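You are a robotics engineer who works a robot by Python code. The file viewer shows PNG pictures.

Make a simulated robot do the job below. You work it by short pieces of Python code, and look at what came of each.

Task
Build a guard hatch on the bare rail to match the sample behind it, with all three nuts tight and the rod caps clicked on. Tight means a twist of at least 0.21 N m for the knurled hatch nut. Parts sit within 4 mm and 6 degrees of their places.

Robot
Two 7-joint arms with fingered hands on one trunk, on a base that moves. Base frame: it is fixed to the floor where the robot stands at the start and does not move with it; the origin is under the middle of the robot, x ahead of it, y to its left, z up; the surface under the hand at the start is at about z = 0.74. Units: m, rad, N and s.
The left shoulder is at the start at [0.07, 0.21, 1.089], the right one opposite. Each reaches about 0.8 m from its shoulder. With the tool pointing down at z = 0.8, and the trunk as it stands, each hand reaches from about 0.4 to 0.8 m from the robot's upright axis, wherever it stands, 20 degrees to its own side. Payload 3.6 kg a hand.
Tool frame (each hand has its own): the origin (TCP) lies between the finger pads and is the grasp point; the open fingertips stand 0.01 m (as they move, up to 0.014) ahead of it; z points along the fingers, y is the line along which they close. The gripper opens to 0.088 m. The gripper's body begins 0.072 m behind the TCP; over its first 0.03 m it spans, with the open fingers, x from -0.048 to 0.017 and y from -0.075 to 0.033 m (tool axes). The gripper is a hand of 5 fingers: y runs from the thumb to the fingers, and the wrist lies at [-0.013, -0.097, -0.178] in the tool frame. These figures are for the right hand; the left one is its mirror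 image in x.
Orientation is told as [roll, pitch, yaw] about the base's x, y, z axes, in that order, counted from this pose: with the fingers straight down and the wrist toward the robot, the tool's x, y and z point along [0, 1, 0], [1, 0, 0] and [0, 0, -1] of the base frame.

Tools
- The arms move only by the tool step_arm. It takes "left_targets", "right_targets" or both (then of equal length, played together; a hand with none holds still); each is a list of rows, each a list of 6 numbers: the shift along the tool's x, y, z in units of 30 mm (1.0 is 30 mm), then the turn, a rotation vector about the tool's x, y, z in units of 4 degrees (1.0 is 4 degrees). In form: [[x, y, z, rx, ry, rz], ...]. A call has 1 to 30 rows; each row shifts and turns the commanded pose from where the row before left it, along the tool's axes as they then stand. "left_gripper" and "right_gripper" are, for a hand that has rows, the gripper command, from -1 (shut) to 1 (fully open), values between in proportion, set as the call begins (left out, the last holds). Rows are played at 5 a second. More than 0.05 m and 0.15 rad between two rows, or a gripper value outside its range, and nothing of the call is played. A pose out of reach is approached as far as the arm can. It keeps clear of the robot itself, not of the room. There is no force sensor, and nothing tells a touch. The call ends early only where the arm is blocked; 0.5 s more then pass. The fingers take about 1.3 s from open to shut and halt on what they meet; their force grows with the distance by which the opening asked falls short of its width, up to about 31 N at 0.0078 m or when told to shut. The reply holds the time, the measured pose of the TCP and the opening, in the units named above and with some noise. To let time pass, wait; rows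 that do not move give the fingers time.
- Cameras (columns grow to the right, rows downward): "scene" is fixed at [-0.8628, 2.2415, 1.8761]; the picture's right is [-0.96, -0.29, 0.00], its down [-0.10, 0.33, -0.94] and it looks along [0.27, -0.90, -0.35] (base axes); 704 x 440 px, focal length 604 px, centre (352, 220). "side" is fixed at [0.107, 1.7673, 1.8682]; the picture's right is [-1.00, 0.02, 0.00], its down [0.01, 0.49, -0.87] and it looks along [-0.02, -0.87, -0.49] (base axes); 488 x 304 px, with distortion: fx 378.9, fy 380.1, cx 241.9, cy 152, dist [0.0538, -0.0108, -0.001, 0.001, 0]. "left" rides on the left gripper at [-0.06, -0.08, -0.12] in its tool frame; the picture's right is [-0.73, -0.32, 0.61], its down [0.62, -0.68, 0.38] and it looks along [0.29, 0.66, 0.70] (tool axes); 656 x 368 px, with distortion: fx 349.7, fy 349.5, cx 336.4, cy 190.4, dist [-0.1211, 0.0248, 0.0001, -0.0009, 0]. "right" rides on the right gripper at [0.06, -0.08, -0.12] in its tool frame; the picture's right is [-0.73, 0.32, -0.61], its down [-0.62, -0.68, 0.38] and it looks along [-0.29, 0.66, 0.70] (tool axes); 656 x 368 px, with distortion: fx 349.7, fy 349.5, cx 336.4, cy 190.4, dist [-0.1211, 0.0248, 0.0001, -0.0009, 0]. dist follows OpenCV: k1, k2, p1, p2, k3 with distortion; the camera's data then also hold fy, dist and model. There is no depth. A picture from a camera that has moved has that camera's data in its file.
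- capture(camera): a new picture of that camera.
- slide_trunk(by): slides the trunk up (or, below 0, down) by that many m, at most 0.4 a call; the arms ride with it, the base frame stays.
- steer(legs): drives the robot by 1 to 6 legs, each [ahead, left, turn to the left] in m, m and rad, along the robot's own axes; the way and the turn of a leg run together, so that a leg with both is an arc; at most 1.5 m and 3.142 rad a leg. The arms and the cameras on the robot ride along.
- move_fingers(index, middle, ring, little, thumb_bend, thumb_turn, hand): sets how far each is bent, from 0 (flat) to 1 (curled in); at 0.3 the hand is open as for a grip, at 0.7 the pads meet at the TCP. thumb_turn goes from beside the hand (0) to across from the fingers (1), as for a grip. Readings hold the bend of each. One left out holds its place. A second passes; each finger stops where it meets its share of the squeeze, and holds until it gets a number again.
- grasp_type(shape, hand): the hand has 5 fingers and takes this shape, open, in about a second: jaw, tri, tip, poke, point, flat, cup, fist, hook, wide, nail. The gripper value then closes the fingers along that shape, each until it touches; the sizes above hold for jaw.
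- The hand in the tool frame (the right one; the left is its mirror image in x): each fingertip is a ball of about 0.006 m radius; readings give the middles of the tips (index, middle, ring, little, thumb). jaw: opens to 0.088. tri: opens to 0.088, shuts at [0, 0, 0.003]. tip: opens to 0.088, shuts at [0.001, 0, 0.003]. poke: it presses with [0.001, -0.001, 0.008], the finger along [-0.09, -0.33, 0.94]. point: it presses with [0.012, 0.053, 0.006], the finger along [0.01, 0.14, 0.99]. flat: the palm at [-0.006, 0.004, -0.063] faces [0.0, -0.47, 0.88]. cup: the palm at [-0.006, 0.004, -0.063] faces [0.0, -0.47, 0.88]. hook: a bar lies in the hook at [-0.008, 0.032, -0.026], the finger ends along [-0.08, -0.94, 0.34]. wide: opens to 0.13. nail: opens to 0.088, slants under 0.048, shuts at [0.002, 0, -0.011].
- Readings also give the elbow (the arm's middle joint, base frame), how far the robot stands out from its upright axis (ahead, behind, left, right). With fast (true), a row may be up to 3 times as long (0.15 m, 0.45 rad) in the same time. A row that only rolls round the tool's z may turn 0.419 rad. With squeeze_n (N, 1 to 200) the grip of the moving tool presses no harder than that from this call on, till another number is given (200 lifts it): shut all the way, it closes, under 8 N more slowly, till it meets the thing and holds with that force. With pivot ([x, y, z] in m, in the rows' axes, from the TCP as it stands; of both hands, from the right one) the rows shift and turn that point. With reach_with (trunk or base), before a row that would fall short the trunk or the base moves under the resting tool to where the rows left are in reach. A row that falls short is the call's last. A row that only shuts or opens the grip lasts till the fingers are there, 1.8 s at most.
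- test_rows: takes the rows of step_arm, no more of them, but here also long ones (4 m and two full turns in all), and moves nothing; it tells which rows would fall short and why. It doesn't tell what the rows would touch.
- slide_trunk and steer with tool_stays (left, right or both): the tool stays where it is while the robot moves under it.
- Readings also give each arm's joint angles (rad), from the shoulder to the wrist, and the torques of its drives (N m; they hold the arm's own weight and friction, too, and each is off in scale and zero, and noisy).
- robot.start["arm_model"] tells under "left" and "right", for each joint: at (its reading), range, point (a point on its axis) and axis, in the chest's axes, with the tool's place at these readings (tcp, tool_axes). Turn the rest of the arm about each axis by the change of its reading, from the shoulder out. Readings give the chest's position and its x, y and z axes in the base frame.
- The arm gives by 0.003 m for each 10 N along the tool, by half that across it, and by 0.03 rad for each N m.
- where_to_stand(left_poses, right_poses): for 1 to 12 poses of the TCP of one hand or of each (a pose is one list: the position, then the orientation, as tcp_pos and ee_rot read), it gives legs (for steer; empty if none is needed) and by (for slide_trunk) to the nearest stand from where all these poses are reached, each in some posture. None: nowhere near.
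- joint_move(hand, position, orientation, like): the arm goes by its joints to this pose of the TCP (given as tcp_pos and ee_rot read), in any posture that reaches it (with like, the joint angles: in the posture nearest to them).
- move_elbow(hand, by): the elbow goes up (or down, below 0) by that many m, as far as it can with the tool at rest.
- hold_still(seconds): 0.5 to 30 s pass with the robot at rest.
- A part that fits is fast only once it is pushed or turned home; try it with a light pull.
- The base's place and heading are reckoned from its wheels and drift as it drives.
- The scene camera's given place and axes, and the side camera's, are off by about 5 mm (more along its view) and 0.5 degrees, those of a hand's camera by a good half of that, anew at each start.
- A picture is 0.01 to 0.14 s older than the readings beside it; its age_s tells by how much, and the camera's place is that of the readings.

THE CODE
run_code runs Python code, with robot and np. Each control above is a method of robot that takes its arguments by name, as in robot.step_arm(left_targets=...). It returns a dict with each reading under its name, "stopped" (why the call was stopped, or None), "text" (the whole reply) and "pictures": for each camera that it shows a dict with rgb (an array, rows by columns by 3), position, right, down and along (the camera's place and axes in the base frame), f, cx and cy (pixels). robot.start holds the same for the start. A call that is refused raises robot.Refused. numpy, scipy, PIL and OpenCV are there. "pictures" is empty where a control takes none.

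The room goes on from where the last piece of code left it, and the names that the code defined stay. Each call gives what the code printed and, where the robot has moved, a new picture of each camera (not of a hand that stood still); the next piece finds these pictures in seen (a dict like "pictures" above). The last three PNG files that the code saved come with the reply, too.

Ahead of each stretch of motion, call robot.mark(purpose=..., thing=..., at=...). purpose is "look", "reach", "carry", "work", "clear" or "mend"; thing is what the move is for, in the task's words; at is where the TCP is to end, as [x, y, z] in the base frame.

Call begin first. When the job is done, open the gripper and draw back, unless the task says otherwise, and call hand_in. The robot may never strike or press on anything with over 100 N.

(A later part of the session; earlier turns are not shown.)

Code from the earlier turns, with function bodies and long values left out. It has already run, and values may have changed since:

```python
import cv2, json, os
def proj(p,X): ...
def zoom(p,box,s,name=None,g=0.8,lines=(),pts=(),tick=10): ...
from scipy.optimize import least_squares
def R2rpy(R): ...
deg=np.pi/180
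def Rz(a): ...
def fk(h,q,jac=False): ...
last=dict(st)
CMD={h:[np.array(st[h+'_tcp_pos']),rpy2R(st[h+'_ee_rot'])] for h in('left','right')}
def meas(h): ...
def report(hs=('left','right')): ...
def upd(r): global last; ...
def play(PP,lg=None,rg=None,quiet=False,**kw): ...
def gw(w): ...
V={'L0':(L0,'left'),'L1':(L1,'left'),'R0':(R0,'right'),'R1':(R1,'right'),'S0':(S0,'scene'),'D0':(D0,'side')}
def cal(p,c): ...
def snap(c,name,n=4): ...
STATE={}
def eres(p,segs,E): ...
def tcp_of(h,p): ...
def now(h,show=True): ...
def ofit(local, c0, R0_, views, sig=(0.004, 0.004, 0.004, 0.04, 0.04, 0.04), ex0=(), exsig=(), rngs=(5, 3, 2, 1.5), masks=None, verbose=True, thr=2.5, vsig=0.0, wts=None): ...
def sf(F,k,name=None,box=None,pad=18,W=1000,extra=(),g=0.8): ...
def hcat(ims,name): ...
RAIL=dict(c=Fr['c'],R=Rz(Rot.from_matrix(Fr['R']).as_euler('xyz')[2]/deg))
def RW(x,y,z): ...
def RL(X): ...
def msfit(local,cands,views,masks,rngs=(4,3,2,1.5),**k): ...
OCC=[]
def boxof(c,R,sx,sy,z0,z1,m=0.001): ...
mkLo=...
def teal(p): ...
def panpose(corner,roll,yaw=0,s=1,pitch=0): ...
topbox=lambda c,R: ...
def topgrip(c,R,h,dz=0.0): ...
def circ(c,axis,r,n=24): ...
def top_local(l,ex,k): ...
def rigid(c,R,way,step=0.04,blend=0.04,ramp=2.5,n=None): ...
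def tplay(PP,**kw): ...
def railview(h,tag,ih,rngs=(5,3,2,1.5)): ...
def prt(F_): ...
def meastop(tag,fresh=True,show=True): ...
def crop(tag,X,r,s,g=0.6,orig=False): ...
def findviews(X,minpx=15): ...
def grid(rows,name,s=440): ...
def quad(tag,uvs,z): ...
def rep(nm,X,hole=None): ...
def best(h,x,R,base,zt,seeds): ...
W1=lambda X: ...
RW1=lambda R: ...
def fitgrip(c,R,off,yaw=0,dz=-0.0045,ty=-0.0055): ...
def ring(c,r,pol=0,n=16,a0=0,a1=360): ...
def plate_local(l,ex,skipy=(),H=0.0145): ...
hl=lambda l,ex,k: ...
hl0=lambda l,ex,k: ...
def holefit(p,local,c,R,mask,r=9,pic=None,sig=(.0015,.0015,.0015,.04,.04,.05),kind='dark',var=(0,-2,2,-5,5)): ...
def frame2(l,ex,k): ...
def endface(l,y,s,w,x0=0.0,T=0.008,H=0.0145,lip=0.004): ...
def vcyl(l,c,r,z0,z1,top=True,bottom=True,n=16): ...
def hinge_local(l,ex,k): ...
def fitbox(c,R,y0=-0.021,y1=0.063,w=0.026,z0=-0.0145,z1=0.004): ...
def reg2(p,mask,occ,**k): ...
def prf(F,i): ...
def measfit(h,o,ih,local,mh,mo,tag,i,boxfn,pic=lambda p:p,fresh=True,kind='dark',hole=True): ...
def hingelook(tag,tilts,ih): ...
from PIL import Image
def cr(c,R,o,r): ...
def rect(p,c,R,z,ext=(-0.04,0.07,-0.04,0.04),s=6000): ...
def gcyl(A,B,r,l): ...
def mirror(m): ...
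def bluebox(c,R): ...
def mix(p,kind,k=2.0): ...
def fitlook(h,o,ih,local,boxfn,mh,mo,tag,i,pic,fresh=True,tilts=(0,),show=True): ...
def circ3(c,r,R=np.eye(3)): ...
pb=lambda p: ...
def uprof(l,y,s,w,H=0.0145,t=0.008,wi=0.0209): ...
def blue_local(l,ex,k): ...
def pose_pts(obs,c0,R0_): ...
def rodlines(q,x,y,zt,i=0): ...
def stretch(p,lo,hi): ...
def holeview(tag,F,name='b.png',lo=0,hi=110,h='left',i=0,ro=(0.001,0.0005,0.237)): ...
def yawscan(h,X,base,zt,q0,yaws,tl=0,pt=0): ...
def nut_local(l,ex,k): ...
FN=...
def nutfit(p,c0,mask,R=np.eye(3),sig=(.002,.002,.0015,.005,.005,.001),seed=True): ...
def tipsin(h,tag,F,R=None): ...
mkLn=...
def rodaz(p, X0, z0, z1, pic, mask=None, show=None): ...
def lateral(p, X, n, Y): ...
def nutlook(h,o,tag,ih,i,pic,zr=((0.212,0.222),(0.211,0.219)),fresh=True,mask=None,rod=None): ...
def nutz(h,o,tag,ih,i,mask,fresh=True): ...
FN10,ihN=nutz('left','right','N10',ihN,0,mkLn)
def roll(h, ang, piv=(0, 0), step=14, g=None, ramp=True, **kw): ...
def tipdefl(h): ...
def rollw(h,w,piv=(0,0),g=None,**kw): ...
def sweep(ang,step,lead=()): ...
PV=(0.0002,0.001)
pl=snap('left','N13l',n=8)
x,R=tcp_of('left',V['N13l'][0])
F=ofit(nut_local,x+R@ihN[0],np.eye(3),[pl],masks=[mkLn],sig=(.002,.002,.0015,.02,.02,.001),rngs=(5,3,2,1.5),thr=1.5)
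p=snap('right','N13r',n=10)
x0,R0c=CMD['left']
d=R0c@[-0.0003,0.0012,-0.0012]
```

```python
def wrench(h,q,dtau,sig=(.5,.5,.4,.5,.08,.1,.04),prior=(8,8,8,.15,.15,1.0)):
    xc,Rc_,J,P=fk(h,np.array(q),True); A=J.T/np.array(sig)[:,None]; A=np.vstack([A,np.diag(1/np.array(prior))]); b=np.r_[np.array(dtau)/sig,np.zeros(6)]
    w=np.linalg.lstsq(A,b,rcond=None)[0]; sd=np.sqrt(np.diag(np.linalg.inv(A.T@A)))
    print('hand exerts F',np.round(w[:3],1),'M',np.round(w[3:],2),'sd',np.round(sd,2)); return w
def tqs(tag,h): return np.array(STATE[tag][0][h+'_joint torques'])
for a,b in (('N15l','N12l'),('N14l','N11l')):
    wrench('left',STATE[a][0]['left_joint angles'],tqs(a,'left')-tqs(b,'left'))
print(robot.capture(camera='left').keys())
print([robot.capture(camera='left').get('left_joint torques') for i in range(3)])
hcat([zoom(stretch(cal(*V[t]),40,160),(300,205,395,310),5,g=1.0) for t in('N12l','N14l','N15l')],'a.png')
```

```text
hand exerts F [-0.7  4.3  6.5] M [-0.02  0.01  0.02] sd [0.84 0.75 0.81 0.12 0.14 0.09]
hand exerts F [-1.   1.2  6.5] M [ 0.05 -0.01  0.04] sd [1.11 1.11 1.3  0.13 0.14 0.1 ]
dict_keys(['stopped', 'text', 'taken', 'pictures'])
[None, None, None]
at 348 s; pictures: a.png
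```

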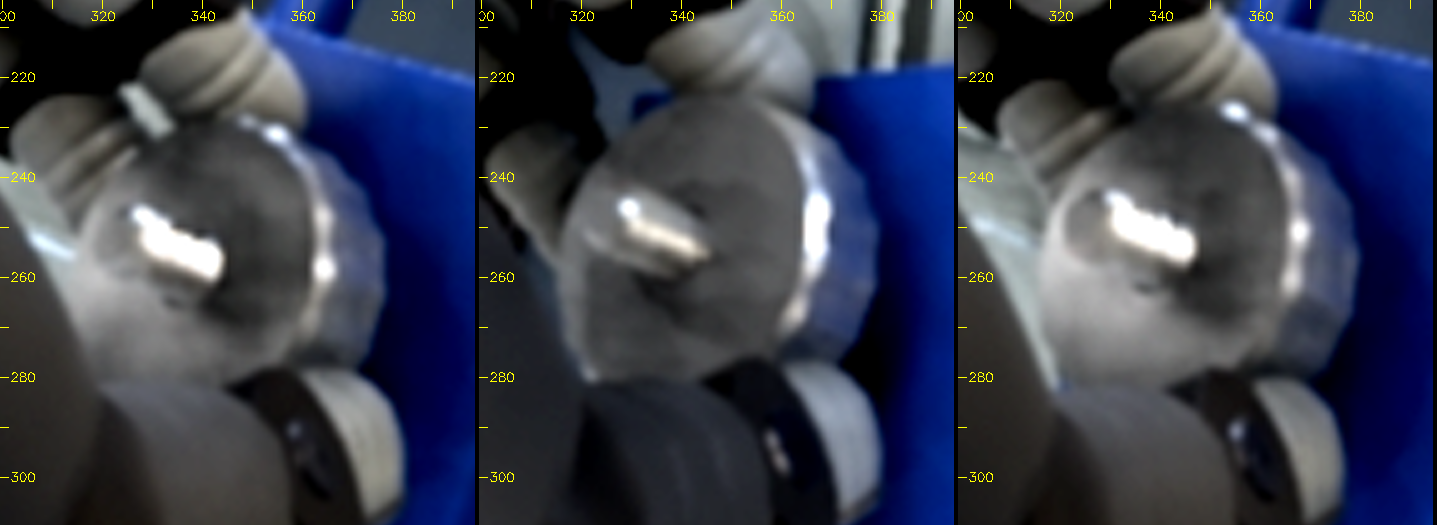

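```python
REF={-50:('N11l',),-128:('N12l',)}
rollw('left',sweep(-143,21,(0.3,0.7)),PV,g=gw(0.036)); 
snap('left','N16l',n=6); snap('right','N16r',n=10)
x0,R0c=CMD['left']; d=np.array([-0.0005,0,-0.0008])
play({'left':[(x0+d*0.6,R0c),(x0+d,R0c)]},lg=-1,squeeze_n=25,quiet=True)
rollw('left',sweep(70,14),PV); tipdefl('left')
FN17,ih_=nutz('left','right','N17',ihN,0,mkLn)
for b in ('N11l','N14l'): wrench('left',last['left_joint angles'],tqs('N17l','left')-tqs(b,'left'))
hcat([zoom(stretch(cal(*V[t]),40,160),(290,60,335,105),9,g=1.0) for t in('N10r','N13r','N16r')],'b.png')
```

```text
t 350.4
left pos [ 0.476  -0.0071  1.0097] rpy [-0.3  0.1 15. ] w 0.0354 | meas-cmd mm [ 1.3  2.  -1.6] deg [-0.29 -0.02  0.01] q [1.826, 0.298, -2.124, 2.03, 0.969, -1.335, 2.159] elb [0.3688, 0.2347, 1.3342]
t 354.0
left pos [ 0.4758 -0.0075  1.0086] rpy [  0.1  -0.2 -55.1] w 0.0171 | meas-cmd mm [ 1.5  0.4 -1.9] deg [-0.11 -0.15 -0.06] q [1.883, 0.578, -2.231, 2.002, 1.115, -0.457, 0.754] elb [0.3378, 0.3159, 1.3375]
tips [[-1.8, 17.0, 3.9], [9.0, 15.0, 2.5], [1.0, -16.9, 1.8]] shear 2.6 bend [0.59, 0.62, 1.0, 1.0, 0.6, 1.0] tq [18.75, 1.62, 5.2, -0.94, -0.2, -0.24, -0.03]
left cam-implied [ 0.4749 -0.0071  1.0094] -cmd mm [ 0.5  0.8 -1.1] deg [-0.25 -0.34 -0.12]
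nut [  1.6   1.3 224.6] tilt [-0.1  1. ] in hand [ 0.8  0.8 -3.7] tq [18.75, 1.62, 5.2, -0.94, -0.2, -0.24, -0.03]
hand exerts F [-0.1  5.   7.7] M [-0.05 -0.04  0.1 ] sd [1.1  1.11 1.29 0.13 0.14 0.1 ]
hand exerts F [0.9 3.8 1.1] M [-0.1  -0.03  0.06] sd [1.1  1.11 1.29 0.13 0.14 0.1 ]
at 354 s; pictures: scene, left, side, a.png, b.png
```

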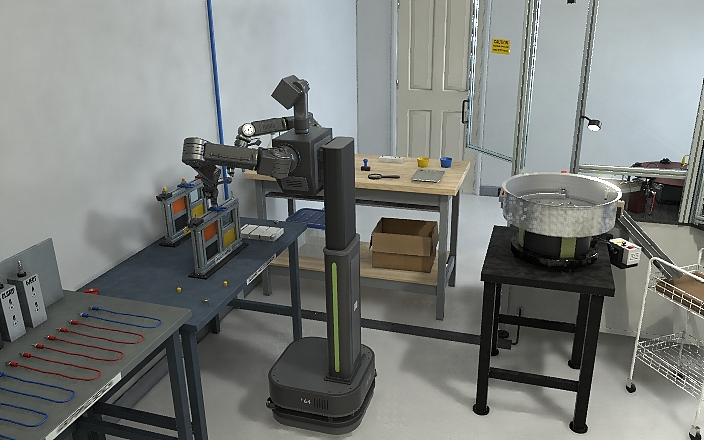

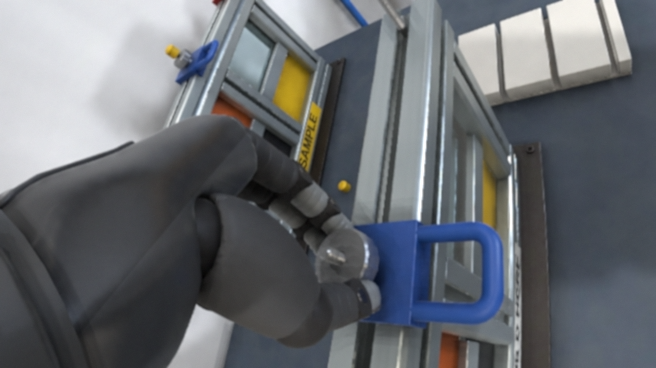

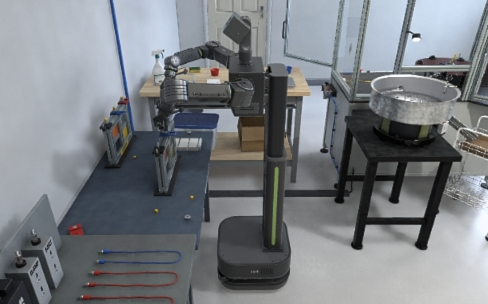

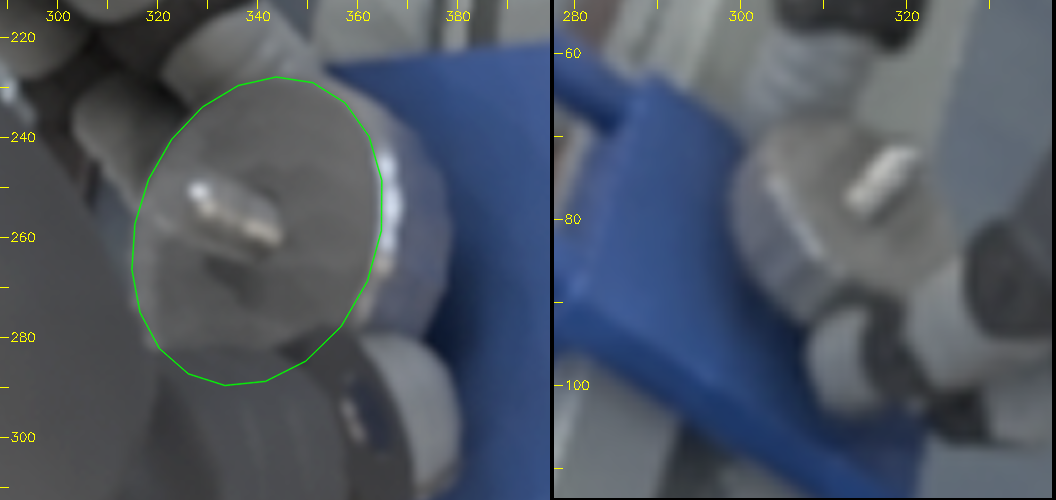

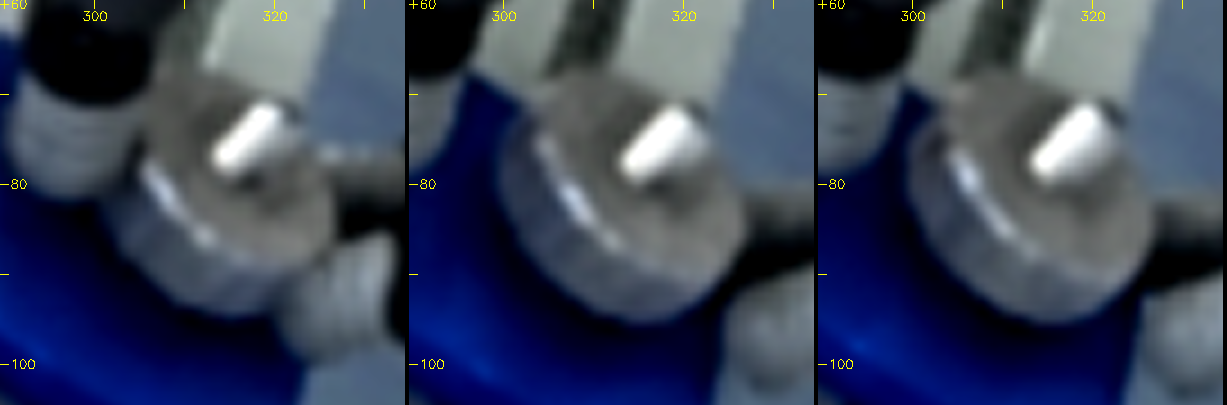

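```python
def edgepos(p,a,b,ch):
    # sub-pixel place of the strongest step along the line a->b
    t=np.linspace(0,1,81); L=np.linalg.norm(np.subtract(b,a)); out=[]
    n=np.array([-(b[1]-a[1]),b[0]-a[0]])/L
    pr=0
    for o in np.linspace(-2.5,2.5,11):
        uv=(np.array(a)[None]+t[:,None]*np.subtract(b,a)+o*n).astype(np.float32); pr=pr+cv2.remap(ch.astype(np.float32),uv[None,:,0],uv[None,:,1],cv2.INTER_CUBIC)[0]
    lo,hi=pr[:10].mean(),pr[-10:].mean(); f=np.clip((pr-lo)/(hi-lo),0,1); return (1-f).mean()*L
for t in ('N9r','N10r','N11r','N13r','N14r','N16r','N17r'):
    im=V[t][0]['rgb'].astype(float); ch=im[...,2]-im[...,0]; lum=im[...,0]
    print(t,'rim',round(edgepos(None,(307,84),(300,91),lum),2),round(edgepos(None,(307,84),(300,91),ch),2),'plate edge',round(edgepos(None,(300,104),(295,112),ch),2),round(edgepos(None,(317,106),(327,108),ch),2))
for t in ('N10l','N11l','N12l','N13l','N14l','N15l','N16l','N17l'):
    p=cal(*V[t]); x,R=tcp_of('left',V[t][0])
    F=msfit(nut_local,[(x+R@(ihN[0]+[0,dy,-0.0005]),np.eye(3)) for dy in(0,0.0015)],[p],[mkLn],sig=(.001,.001,.001,.01,.01,.001),rngs=(3,2,1.5),thr=1.5)
    OCC[:]=[boxof(F['c'],np.eye(3),0.014,0.014,-0.0145,0.012)]
    Fb=ofit(blue_local,RW(0.001,0.001,0.209)+(F['c']-RW(0.001,0.001,0.2245)),RAIL['R'],[pb(p)],masks=[mkLo],sig=(.002,.002,.002,.005,.005,.02),rngs=(4,3,2,1.5),thr=1.5,verbose=False); OCC[:]=[]
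    d=F['c']-Fb['c']; v=(F['c']-p['position']); v/=np.linalg.norm(v); d2=d-v*(d[:2]@v[:2])/(v[:2]@v[:2])
    print(t,np.round(d*1e3,1),np.round(d2*1e3,2),len(Fb['Es'][0]))
```

```text
N9r rim 7.33 7.41 plate edge 4.49 5.46
N10r rim 5.22 7.24 plate edge 4.66 5.09
N11r rim 5.3 7.18 plate edge 5.15 6.02
N13r rim 5.61 6.77 plate edge 4.09 5.41
N14r rim 5.4 6.7 plate edge 4.21 5.99
N16r rim 5.75 6.84 plate edge 3.87 5.63
N17r rim 5.49 6.35 plate edge 3.73 5.78
scores [63, 62]
N10l [ 1.5  1.1 18.1] [ 0.43 -0.33 20.31] 155
scores [58, 54]
N11l [ 1.9  0.  16.4] [ 0.08  0.39 18.54] 141
scores [62, 62]
N12l [ 0.8 -0.6 16.2] [ 0.83  0.   16.9 ] 189
scores [63, 72]
N13l [ 0.3 -0.3 18.8] [ 0.36 -0.29 18.82] 163
scores [54, 48]
N14l [-1.  -0.7 17.3] [-0.3  -0.89 16.51] 147
scores [58, 58]
N15l [ 0.9 -1.7 16. ] [ 0.91 -0.02 17.9 ] 207
scores [82, 81]
N16l [ 1.4 -0.1 17.3] [ 0.93 -0.72 18.16] 155
scores [64, 60]
N17l [-1.2 -0.9 17.2] [-0.38 -1.21 16.22] 147
at 354 s; pictures: none, as the robot has not moved
```

```python
def unwrap(p,c,Rt,a0,a1,W=700,lo=40,hi=150,r=0.014):
    a=np.linspace(a0,a1,W)*deg; z=np.linspace(0.002,-0.013,75)
    A,Z=np.meshgrid(a,z); P=c+np.c_[r*np.cos(A.ravel()),r*np.sin(A.ravel()),Z.ravel()]@Rt.T
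    uv=proj(p,P).reshape(*A.shape,2).astype(np.float32)
    return cv2.remap(stretch(p,lo,hi)['rgb'],uv[...,0],uv[...,1],cv2.INTER_CUBIC)
def lab(im,t):
    im=im.copy(); cv2.putText(im,t,(3,14),0,0.5,(255,255,0),1)
    for x in range(0,im.shape[1],50): cv2.line(im,(x,0),(x,5),(255,255,0),1)
    return im
NF={}
ims=[]
for t in ('N9l','N10l','N11l','N12l','N13l','N14l','N15l','N16l','N17l'):
    p=cal(*V[t]); x,R=tcp_of('left',V[t][0])
    F=msfit(nut_local,[(x+R@(ihN[0]+[0,dy,-0.0005]),np.eye(3)) for dy in(0,0.0015)],[p],[mkLn],sig=(.001,.001,.001,.01,.01,.001),rngs=(3,2,1.5),thr=1.5); NF[t]=F
    yaw=R2rpy(R)[2]/deg
    ims.append(lab(unwrap(p,F['c'],Rz(yaw),-200,-60),t+' %.1f'%yaw))
Image.fromarray(np.vstack(ims)).save('a.png')
p=cal(*V['B14l']); Image.fromarray(np.vstack([lab(unwrap(p,FN['c']+FN['voff'][1],np.eye(3),20,160,hi=180),'B14'),lab(unwrap(cal(*V['B11l']),FN['c']+FN['voff'][0],np.eye(3),50,190,hi=180),'B11')])).save('b.png')
print(np.arctan2(*(p['position']-FN['c'])[1::-1])/deg)
```

```text
scores [64, 65]
scores [63, 62]
scores [58, 54]
scores [62, 62]
scores [63, 72]
scores [54, 48]
scores [58, 58]
scores [82, 81]
scores [64, 60]
141.53493231038541
at 354 s; pictures: a.png, b.png
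```

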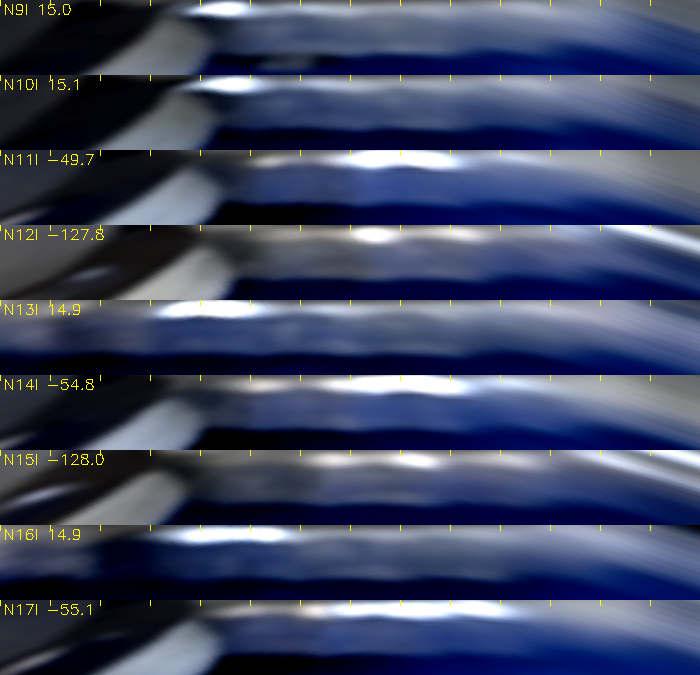

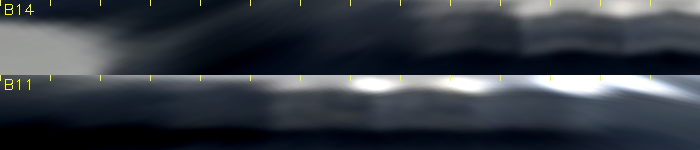

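```python
def phase(p,c,Rt,a0,a1,kind='blue',N=18,r=0.014):
    a=np.linspace(a0,a1,200)*deg; z=np.linspace(-0.0055,-0.0125,71)
    A,Z=np.meshgrid(a,z); P=c+np.c_[r*np.cos(A.ravel()),r*np.sin(A.ravel()),Z.ravel()]@Rt.T
    uv=proj(p,P).reshape(*A.shape,2).astype(np.float32); ch=p['rgb'].astype(np.float32)
    ch=ch[...,:2].mean(2) if kind!='red' else ch[...,1:].mean(2)
    v=cv2.remap(ch,uv[...,0],uv[...,1],cv2.INTER_CUBIC); g=np.clip(-np.gradient(cv2.GaussianBlur(v,(0,0),1.5),axis=0),0,None)**3
    e=(g*z[:,None]).sum(0)/g.sum(0); u=(a-a.mean())
    M=np.c_[np.cos(N*a),np.sin(N*a),u**0,u,u**2]; co=np.linalg.lstsq(M,-e,rcond=None)[0]
    return np.arctan2(co[1],co[0])/N/deg%(360/N),np.hypot(*co[:2])*1e3,np.std(M@co+e)*1e3,e
for t in NF:
    p=cal(*V[t]); x,R=tcp_of('left',V[t][0]); yaw=R2rpy(R)[2]/deg
    ph,am,rs,e=phase(p,NF[t]['c'],Rz(yaw),-150,-92); print(t,'yaw %.1f  phase in hand %.1f  in world %.1f  amp %.2f res %.2f'%(yaw,ph,(ph+yaw)%20,am,rs))
```

```text
N9l yaw 15.0  phase in hand 2.7  in world 17.8  amp 0.05 res 0.47
N10l yaw 15.1  phase in hand 9.8  in world 4.9  amp 0.29 res 0.09
N11l yaw -49.7  phase in hand 10.3  in world 0.6  amp 0.27 res 0.12
N12l yaw -127.8  phase in hand 14.2  in world 6.4  amp 0.32 res 0.12
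N13l yaw 14.9  phase in hand 10.7  in world 5.6  amp 0.32 res 0.14
N14l yaw -54.8  phase in hand 10.8  in world 16.0  amp 0.32 res 0.14
N15l yaw -128.0  phase in hand 4.7  in world 16.7  amp 0.26 res 0.07
N16l yaw 14.9  phase in hand 18.6  in world 13.5  amp 0.36 res 0.17
N17l yaw -55.1  phase in hand 3.3  in world 8.2  amp 0.25 res 0.12
at 354 s; pictures: none, as the robot has not moved
```

```python
def nutstate(h,tag,ih,mask,refs=(),fresh=True,kind='blue',a=(-150,-92)):
    if fresh: snap(h,tag,n=10)
    p=cal(*V[tag]); x,R=tcp_of(h,V[tag][0]); yaw=R2rpy(R)[2]/deg
    F=msfit(nut_local,[(x+R@(ih[0]+[dx,dy,-0.0005]),np.eye(3)) for dx,dy in((0,0),(0,0.0015),(0.0015,0),(-0.0015,0))],[p],[mask],sig=(.001,.001,.001,.01,.01,.001),rngs=(3,2,1.5),thr=1.5); NF[tag]=F
    ph,am,rs,e=phase(p,F['c'],Rz(yaw),*a,kind=kind); c=R.T@(F['c']-x); t=np.array(STATE[tag][0][h+'_fingertips'])[[0,1,4]]-c
    s=1; ang=[np.arctan2(t[0,0],t[0,1])/deg,np.arctan2(t[1,0],t[1,1])/deg,np.arctan2(-t[2,0],-t[2,1])/deg]
    print(tag,'yaw %.1f phase hand %.1f world %.1f amp %.2f res %.2f'%(yaw,ph,(ph+yaw)%20,am,rs),'in hand',np.round(c*1e3,1),'z',round(RL(F['c'])[2]*1e3,1),'tip angles',np.round(ang,0),'tip z',np.round(t[:,2]*1e3,1))
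    for b in refs: wrench(h,STATE[tag][0][h+'_joint angles'],tqs(tag,h)-tqs(b,h))
    return F
rollw('left',sweep(73,14),PV); tipdefl('left')
F=nutstate('left','N18l',ihN,mkLn,('N12l','N15l'))
hcat([zoom(stretch(cal(*V[t]),40,160),(290,195,395,320),4.5,g=1.0) for t in('N15l','N18l')],'a.png')
```

```text
t 355.9
left pos [ 0.4783 -0.0075  1.0088] rpy [   0.3   -0.1 -127.7] w 0.0157 | meas-cmd mm [ 2.8  0.2 -1.7] deg [-0.22 -0.19  0.35] q [1.531, 0.468, -1.792, 1.436, 2.232, -1.185, -1.473] elb [0.3605, 0.279, 1.257]
tips [[-9.1, 15.0, 3.6], [7.4, 15.1, 4.1], [-0.8, -15.2, 2.5]] shear -0.0 bend [0.61, 0.61, 1.0, 1.0, 0.6, 1.0] tq [21.3, 2.32, 4.73, -0.88, -0.26, -0.45, -0.01]
scores [58, 58, 61, 59]
N18l yaw -127.8 phase hand 16.1 world 8.3 amp 0.34 res 0.09 in hand [-0.1  1.1 -3.6] z 225.4 tip angles [-33.  28.   2.] tip z [7.2 7.7 6.1]
hand exerts F [2.1 4.7 4.1] M [-0.04 -0.01 -0.02] sd [0.83 0.75 0.81 0.12 0.14 0.09]
hand exerts F [ 2.9  0.5 -2.4] M [-0.02 -0.02 -0.04] sd [0.83 0.75 0.81 0.12 0.14 0.09]
at 356 s; pictures: scene, left, side, a.png
```

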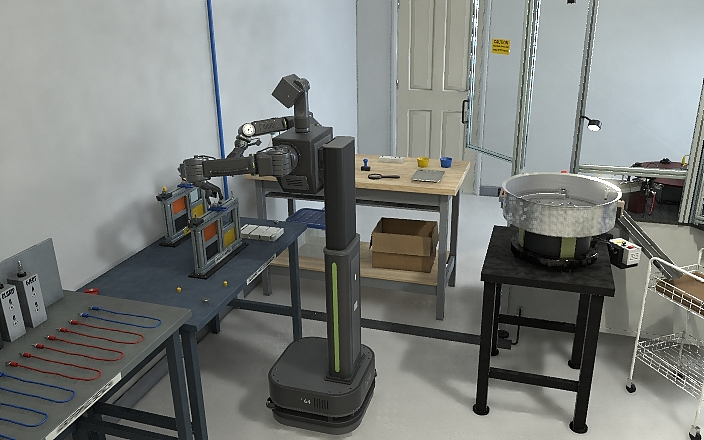

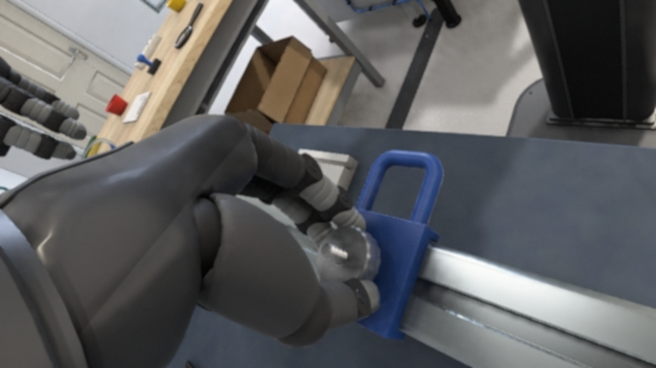

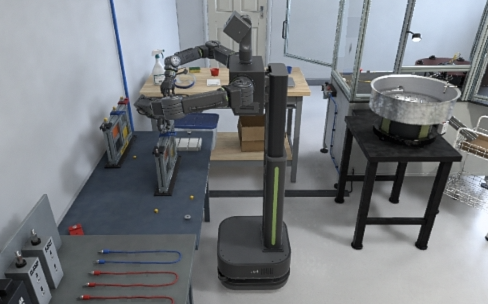

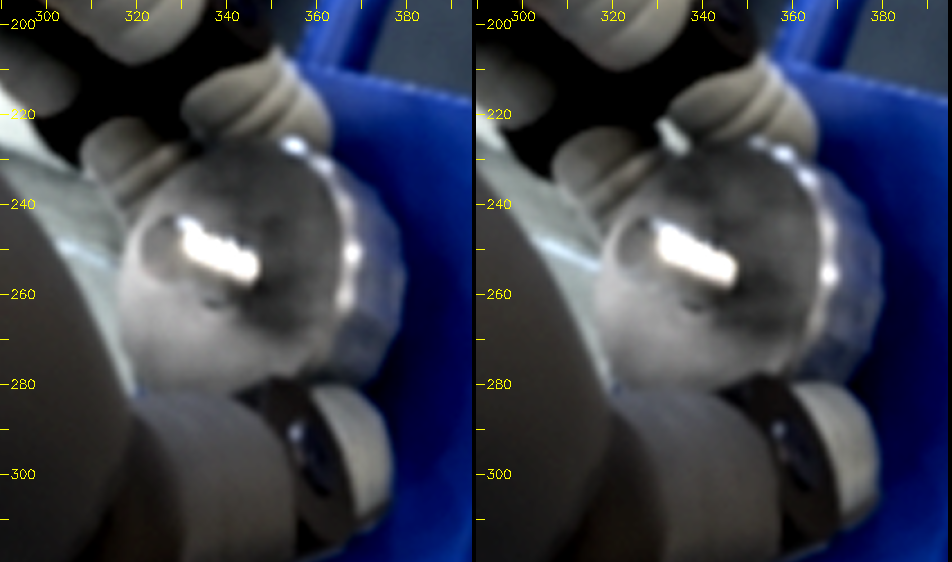

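```python
def shift(a,b,box,ch=lambda im:im.mean(2)):
    A=ch(V[a][0]['rgb'].astype(np.float32)); B=ch(V[b][0]['rgb'].astype(np.float32)); x0,y0,x1,y1=box
    X,Y=np.meshgrid(np.arange(x0,x1,0.5),np.arange(y0,y1,0.5)); X=X.astype(np.float32);Y=Y.astype(np.float32); T=cv2.remap(A,X,Y,cv2.INTER_CUBIC); T=(T-T.mean())/T.std()
    from scipy.ndimage import map_coordinates as mc
    def res(u):
        W_=mc(B,[Y+u[1],X+u[0]],order=3); return ((W_-W_.mean())/W_.std()-T).ravel()
    o=min((least_squares(res,s,diff_step=None,x_scale=1.0) for s in([0.1,0.1],[3,-3],[1.5,-1.5])),key=lambda s:s.cost); return np.round(o.x,2),round(float(np.sqrt(2*o.cost/T.size)),2)
for a,b in (('N12l','N15l'),('N15l','N18l'),('N11l','N14l'),('N14l','N17l'),('N13l','N16l'),('N10l','N13l')):
    ca,cb=[proj(cal(*V[t]),NF[t]['c'])[0] for t in(a,b)]
    u=ca.round().astype(int)
    print(a,b,'nut fit shift',np.round(cb-ca,2),'rod tip',shift(a,b,(u[0]-20,u[1]-14,u[0]-5,u[1]+2)),'rod base',shift(a,b,(u[0]-1,u[1]-8,u[0]+10,u[1]+9)))
hcat([zoom(stretch(cal(*V[t]),50,190),(315,232,355,272),9.5,g=1.0) for t in('N12l','N15l','N18l')],'a.png')
hcat([zoom(stretch(cal(*V[t]),50,190),(315,232,355,272),9.5,g=1.0) for t in('N10l','N13l','N16l')],'b.png')
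```

```text
N12l N15l nut fit shift [ 2.61 -2.31] rod tip (array([ 2.69, -3.13]), 0.26) rod base (array([ 3.06, -3.13]), 0.19)
N15l N18l nut fit shift [0.58 0.52] rod tip (array([-0.21,  0.53]), 0.19) rod base (array([0.18, 0.64]), 0.11)
N11l N14l nut fit shift [ 0.66 -3.69] rod tip (array([ 0.02, -4.19]), 0.38) rod base (array([-0.83, -4.48]), 0.4)
N14l N17l nut fit shift [-0.6   4.34] rod tip (array([-1.24,  4.35]), 0.31) rod base (array([0.42, 4.91]), 0.25)
N13l N16l nut fit shift [1.79 5.01] rod tip (array([1.55, 5.4 ]), 0.19) rod base (array([2.11, 5.34]), 0.08)
N10l N13l nut fit shift [-1.15 -4.31] rod tip (array([-2.68, -5.41]), 0.28) rod base (array([-2.01, -4.6 ]), 0.09)
at 356 s; pictures: a.png, b.png
```

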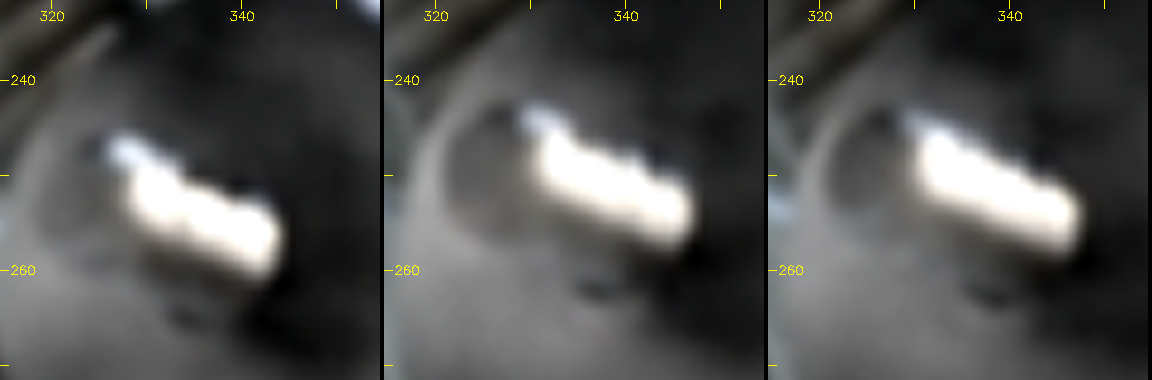

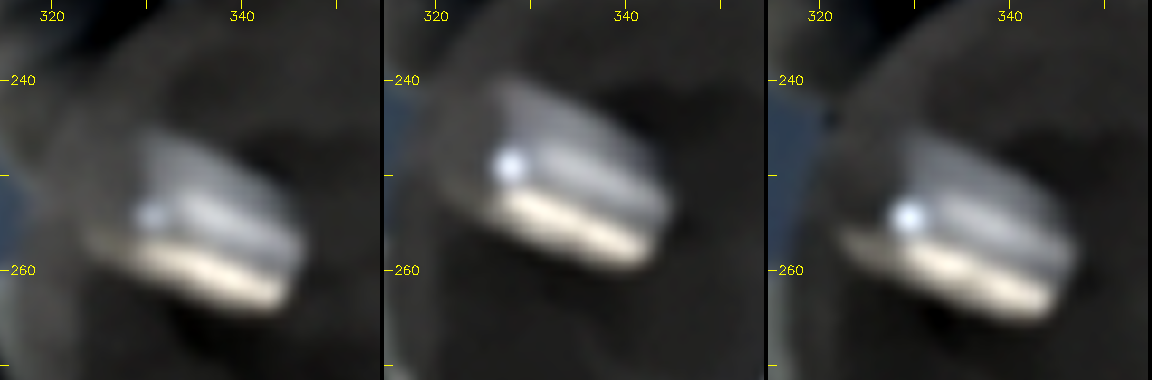

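```python
def stroke(h,back,fwd,d,sq=22,piv=PV,w=0.036,step=17):
    rollw(h,sweep(-back,22,(0.3,0.7)),piv,g=gw(w))
    x0,R0c=CMD[h]; d=np.array(d,float)
    play({h:[(x0+d*0.6,R0c),(x0+d,R0c)]},**{('lg' if h=='left' else 'rg'):-1},squeeze_n=sq,quiet=True)
    rollw(h,sweep(fwd,step),piv); tipdefl(h)
stroke('left',143,143,[0,-0.0007,-0.0005])
F=nutstate('left','N19l',ihN,mkLn,('N12l','N18l'))
def prot(a,b):
    u=proj(cal(*V[a]),NF[a]['c'])[0].round().astype(int); s1=shift(a,b,(u[0]-20,u[1]-14,u[0]-5,u[1]+2)); s2=shift(a,b,(u[0]-1,u[1]-8,u[0]+10,u[1]+9)); print(a,b,'rod longer by px',np.round(s2[0]-s1[0],2),s1[1],s2[1])
prot('N18l','N19l')
hcat([zoom(stretch(cal(*V[t]),40,160),(290,195,395,320),4.5,g=1.0) for t in('N18l','N19l')],'a.png')
```

```text
t 358.5
left pos [ 0.4761 -0.0065  1.009 ] rpy [-0.2  0.2 14.9] w 0.036 | meas-cmd mm [ 1.9  2.6 -1.5] deg [-0.28  0.16 -0.1 ] q [1.822, 0.3, -2.119, 2.033, 0.965, -1.34, 2.159] elb [0.3696, 0.2356, 1.3355]
t 362.9
left pos [ 0.4774 -0.0048  1.0062] rpy [   0.    -0.3 -127.8] w 0.0179 | meas-cmd mm [ 1.9  3.6 -3.8] deg [-0.23  0.18  0.17] q [1.538, 0.466, -1.808, 1.44, 2.244, -1.178, -1.48] elb [0.361, 0.2837, 1.2596]
tips [[-9.1, 15.2, 2.4], [9.5, 15.6, 2.9], [-0.4, -15.4, 2.1]] shear 0.6 bend [0.62, 0.61, 1.0, 1.0, 0.6, 1.0] tq [22.95, -0.53, 7.42, 1.29, 0.97, -0.15, 0.15]
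scores [24, 26, 14, 20]
N19l yaw -127.9 phase hand 4.5 world 16.6 amp 0.24 res 0.07 in hand [ 0.4  3.1 -4. ] z 221.2 tip angles [-38.  36.   2.] tip z [6.4 6.9 6.1]
hand exerts F [-0.6 -0.3  9.5] M [ 0.11 -0.08  0.05] sd [0.83 0.75 0.81 0.12 0.14 0.09]
hand exerts F [-2.7 -5.   5.3] M [ 0.15 -0.07  0.07] sd [0.83 0.75 0.81 0.12 0.14 0.09]
N18l N19l rod longer by px [1.41 0.41] 0.35 0.13
at 363 s; pictures: scene, side, a.png
```

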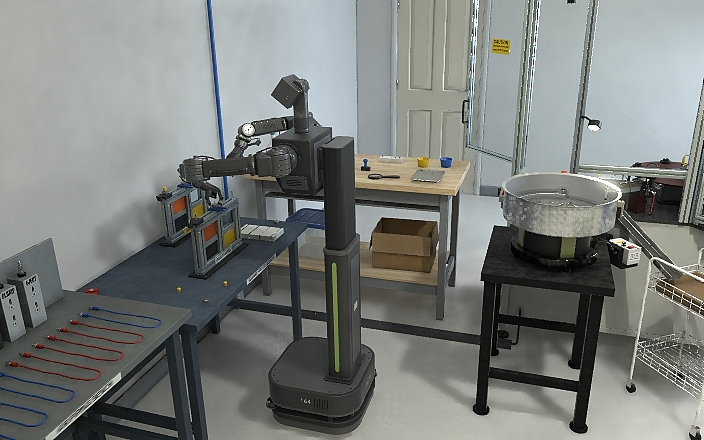

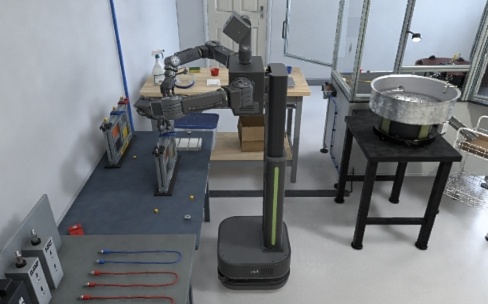

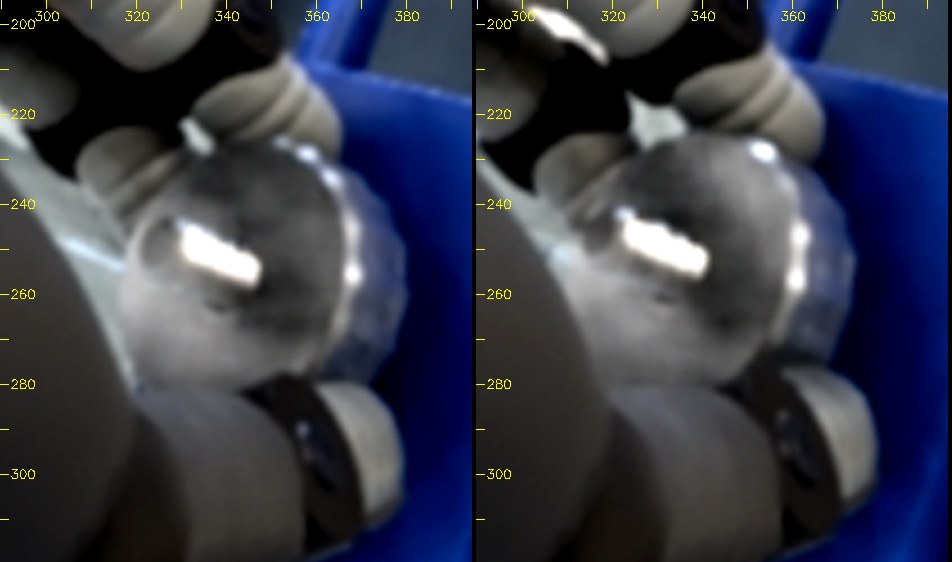

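```python
def nutstate(h,tag,ih,mask,refs=(),fresh=True,kind='blue',a=(-150,-92)):
    if fresh: snap(h,tag,n=10)
    p=cal(*V[tag]); x,R=tcp_of(h,V[tag][0]); yaw=R2rpy(R)[2]/deg
    out=[]
    for dx in(-0.002,0,0.002):
        for dz in(0.001,-0.001,-0.003):
            for dy in (0,):
                F_=ofit(nut_local,x+R@(ih[0]+[dx,dy,dz]),np.eye(3),[p],masks=[mask],sig=(.001,.001,.001,.01,.01,.001),rngs=(3,2,1.5),thr=1.5,verbose=False); E=F_['Es'][0]
                out.append(((E[:,6]*(abs(eres(p,F_['segs'][0],E))<0.6)).sum(),F_))
    sc,F=max(out,key=lambda o:o[0]); NF[tag]=F
    ph,am,rs,e=phase(p,F['c'],Rz(yaw),*a,kind=kind); c=R.T@(F['c']-x); t=np.array(STATE[tag][0][h+'_fingertips'])[[0,1,4]]-c
    ang=[np.arctan2(t[0,0],t[0,1])/deg,np.arctan2(t[1,0],t[1,1])/deg,np.arctan2(-t[2,0],-t[2,1])/deg]
    print(tag,'sc',round(sc),'yaw %.1f phase hand %.1f world %.1f amp %.2f res %.2f'%(yaw,ph,(ph+yaw)%20,am,rs),'in hand',np.round(c*1e3,1),'z',round(RL(F['c'])[2]*1e3,1),'tip angles',np.round(ang,0),'tip z',np.round(t[:,2]*1e3,1))
    for b in refs: wrench(h,STATE[tag][0][h+'_joint angles'],tqs(tag,h)-tqs(b,h))
    return F
F=nutstate('left','N19l',ihN,mkLn,fresh=False); prot('N18l','N19l'); prot('N12l','N19l')
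ims=[]
for t in('N12l','N15l','N18l','N19l'):
    u=proj(cal(*V[t]),NF[t]['c'])[0]; ims.append(zoom(stretch(cal(*V[t]),50,190),(u[0]-25,u[1]-20,u[0]+12,u[1]+15),10,g=1.0))
hcat(ims,'a.png'); hcat([sf(F,0,W=550,g=1.0,pad=25)],'b.png')
```

```text
N19l sc 45 yaw -127.9 phase hand 9.6 world 1.8 amp 0.27 res 0.10 in hand [ 1.   2.  -6.3] z 223.5 tip angles [-37.  32.   5.] tip z [8.7 9.2 8.4]
N18l N19l rod longer by px [1.41 0.41] 0.35 0.13
N12l N19l rod longer by px [2.15 0.59] 0.43 0.2
at 363 s; pictures: a.png, b.png
```

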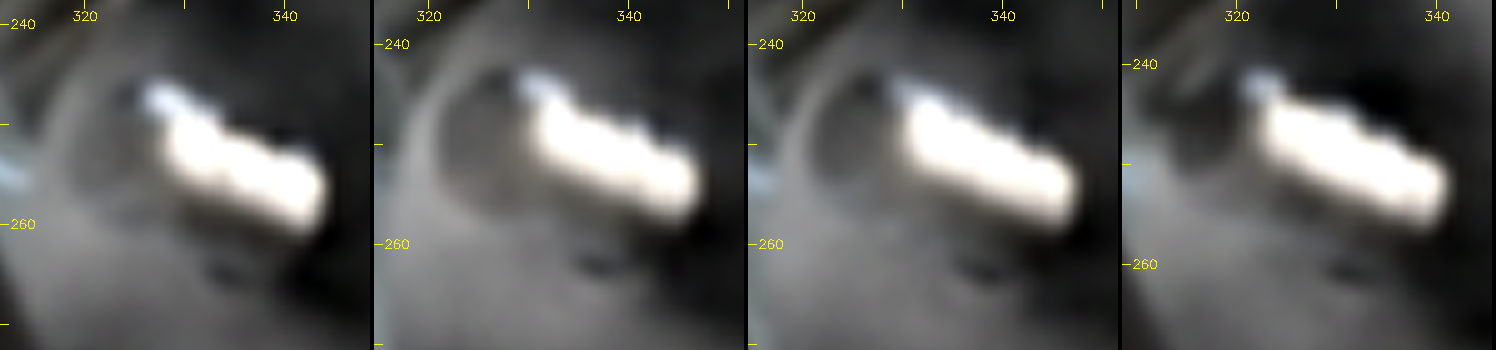

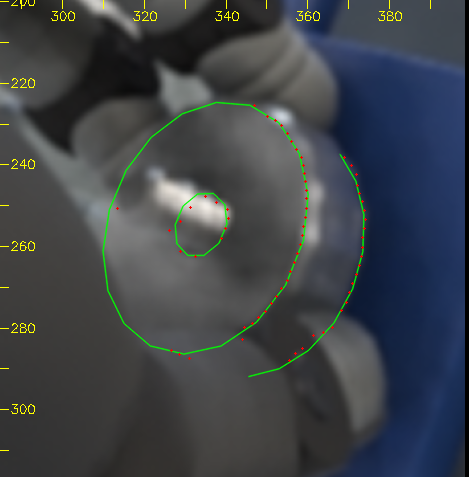

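```python
stroke('left',143,143,[0,0,0.0025],sq=20)
F=nutstate('left','N20l',ihN,mkLn,('N12l','N18l')); prot('N18l','N20l')
hcat([zoom(stretch(cal(*V[t]),40,160),(290,195,395,320),4.5,g=1.0) for t in('N19l','N20l')],'a.png')
```

```text
t 365.5
left pos [ 0.4745 -0.0077  1.0083] rpy [-0.3  0.  15.2] w 0.0362 | meas-cmd mm [ 0.3  2.1 -1.7] deg [-0.33 -0.09  0.18] q [1.84, 0.293, -2.126, 2.037, 0.979, -1.337, 2.168] elb [0.3676, 0.2343, 1.3345]
t 369.1
left pos [ 0.4771 -0.0058  1.0098] rpy [   0.2   -0.3 -127.8] w 0.018 | meas-cmd mm [ 1.6  2.6 -2.7] deg [-0.38  0.08  0.17] q [1.541, 0.469, -1.799, 1.445, 2.244, -1.183, -1.475] elb [0.3594, 0.2828, 1.2597]
tips [[-6.8, 16.1, 3.4], [7.8, 16.1, 3.8], [-0.6, -16.2, 2.3]] shear 1.1 bend [0.61, 0.61, 1.0, 1.0, 0.6, 1.0] tq [21.37, 0.58, 5.43, 0.85, 0.32, -0.51, 0.07]
N20l sc 63 yaw -127.9 phase hand 3.1 world 15.2 amp 0.29 res 0.09 in hand [ 0.3  0.5 -2.2] z 225.9 tip angles [-24.  26.   3.] tip z [5.6 6.  4.5]
hand exerts F [-0.5  2.3  5.4] M [ 0.07 -0.07 -0.02] sd [0.84 0.75 0.81 0.12 0.14 0.09]
hand exerts F [-2.6 -2.5  1.3] M [ 0.11 -0.06 -0.01] sd [0.84 0.75 0.81 0.12 0.14 0.09]
N18l N20l rod longer by px [ 0.94 -0.12] 0.3 0.16
at 369 s; pictures: scene, left, side, a.png
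```

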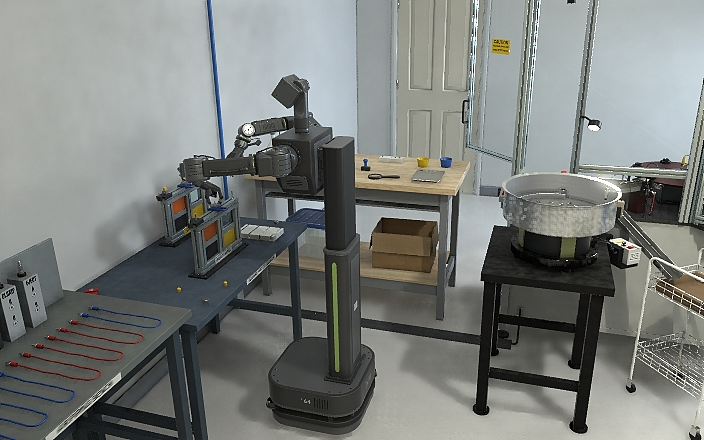

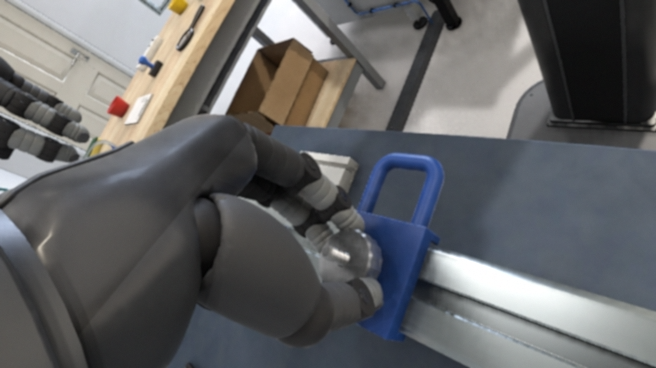

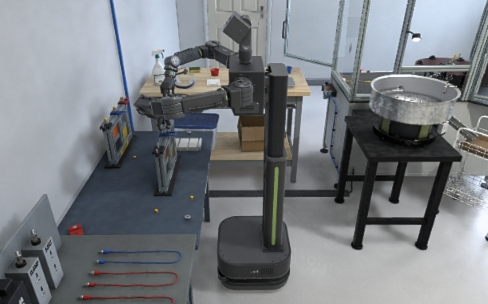

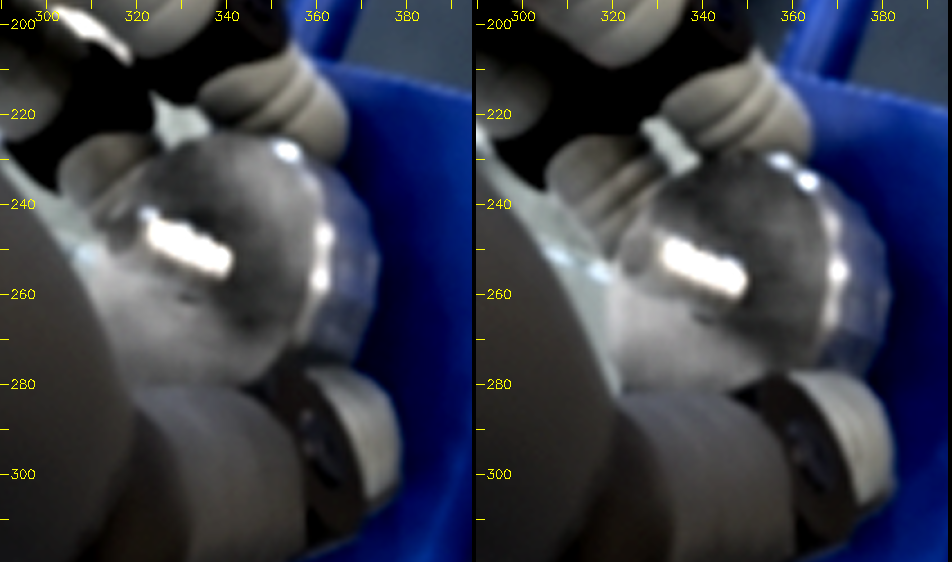

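```python
stroke('left',143,150,[0,0,-0.0004],sq=20)
F=nutstate('left','N21l',ihN,mkLn,('N12l','N20l')); prot('N20l','N21l')
hcat([zoom(stretch(cal(*V[t]),40,160),(290,195,395,320),4.5,g=1.0) for t in('N20l','N21l')],'a.png')
```

```text
t 371.8
left pos [ 0.4752 -0.0081  1.0105] rpy [-0.3 -0.1 15.3] w 0.0359 | meas-cmd mm [ 1.   1.7 -2. ] deg [-0.32 -0.15  0.3 ] q [1.848, 0.291, -2.128, 2.037, 0.988, -1.337, 2.171] elb [0.3693, 0.234, 1.3336]
t 376.2
left pos [ 0.4774 -0.0062  1.0095] rpy [   0.2   -0.2 -134.9] w 0.0182 | meas-cmd mm [ 1.8  2.3 -2.6] deg [-0.28  0.04  0.07] q [1.539, 0.429, -1.785, 1.389, 2.253, -1.279, -1.576] elb [0.3623, 0.2706, 1.2551]
tips [[-9.0, 14.5, 4.4], [6.0, 16.2, 2.8], [-1.3, -16.6, 2.2]] shear -0.2 bend [0.61, 0.61, 1.0, 1.0, 0.6, 1.0] tq [23.5, 0.41, 6.62, -0.98, 0.27, 0.15, -0.06]
N21l sc 66 yaw -134.8 phase hand 17.2 world 2.4 amp 0.33 res 0.14 in hand [ 0.5  0.4 -2. ] z 222.7 tip angles [-34.  19.   6.] tip z [6.4 4.8 4.2]
hand exerts F [3.7 0.8 7.8] M [ 0.04 -0.01 -0.06] sd [0.84 0.74 0.8  0.12 0.14 0.09]
hand exerts F [ 4.  -1.3  2.4] M [-0.02  0.06 -0.04] sd [0.84 0.74 0.8  0.12 0.14 0.09]
N20l N21l rod longer by px [-0.16 -0.26] 0.51 0.26
at 376 s; pictures: scene, left, side, a.png
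```

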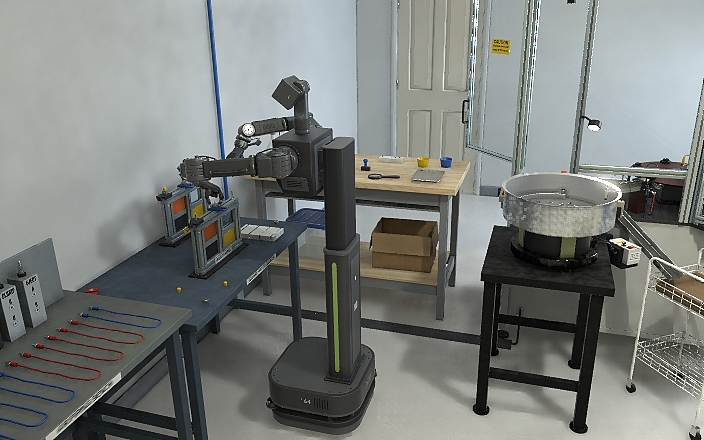

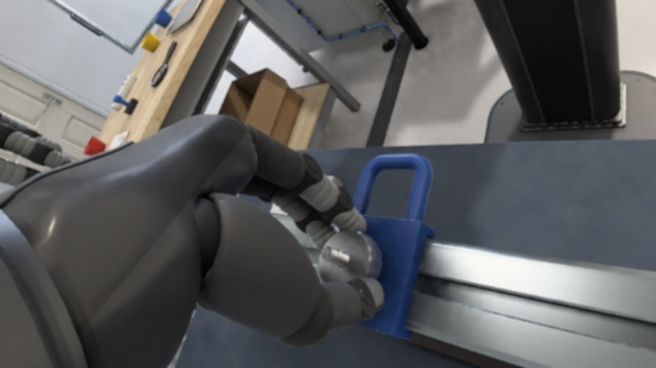

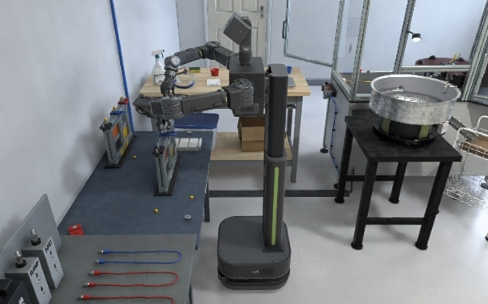

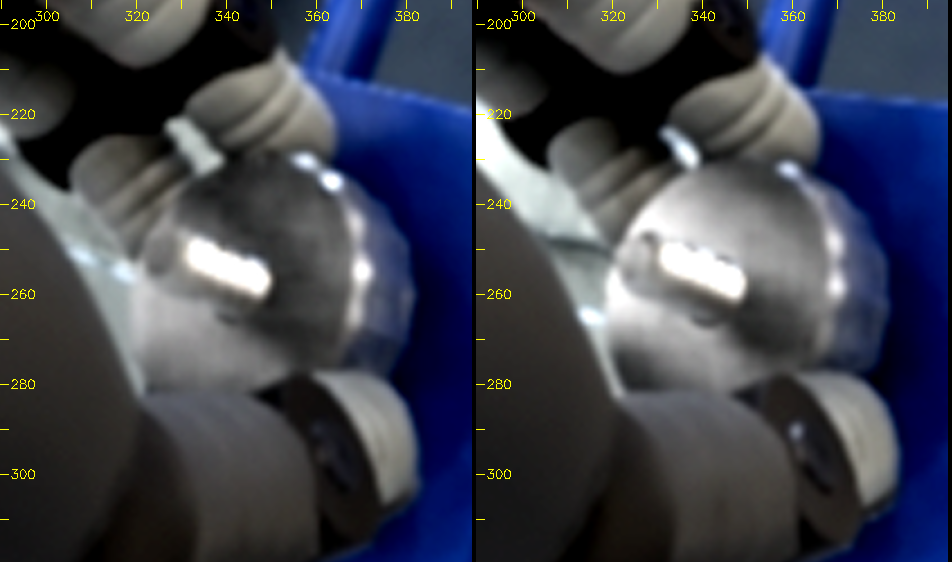

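```python
rollw('left',sweep(-150,22,(0.3,0.7)),PV,g=gw(0.036))
F=nutstate('left','N22l',ihN,mkLn); snap('right','N22r',n=16)
prot('N16l','N22l'); prot('N13l','N22l'); prot('N10l','N22l')
ims=[]
for t in('N10l','N13l','N16l','N22l'):
    u=proj(cal(*V[t]),NF[t]['c'])[0]; ims.append(zoom(stretch(cal(*V[t]),50,190),(u[0]-25,u[1]-20,u[0]+12,u[1]+15),10,g=1.0))
hcat(ims,'a.png')
hcat([zoom(stretch(cal(*V[t]),30,160),(290,60,335,105),8,g=1.0) for t in('N10r','N13r','N16r','N22r')],'b.png')
```

```text
t 378.8
left pos [ 0.4752 -0.0078  1.0114] rpy [-0.3  0.  15.3] w 0.0364 | meas-cmd mm [ 1.   2.  -0.7] deg [-0.28 -0.07  0.3 ] q [1.789, 0.321, -2.075, 2.035, 0.955, -1.386, 2.138] elb [0.3704, 0.2438, 1.324]
N22l sc 84 yaw 15.3 phase hand 5.4 world 0.7 amp 0.34 res 0.14 in hand [-0.6  1.  -1.7] z 224.3 tip angles [-18.  18.  -3.] tip z [4.7 4.2 3.6]
N16l N22l rod longer by px [2.47 0.99] 0.34 0.13
N13l N22l rod longer by px [3. 1.] 0.3 0.09
N10l N22l rod longer by px [3.64 1.75] 0.36 0.12
at 379 s; pictures: scene, left, side, a.png, b.png
```

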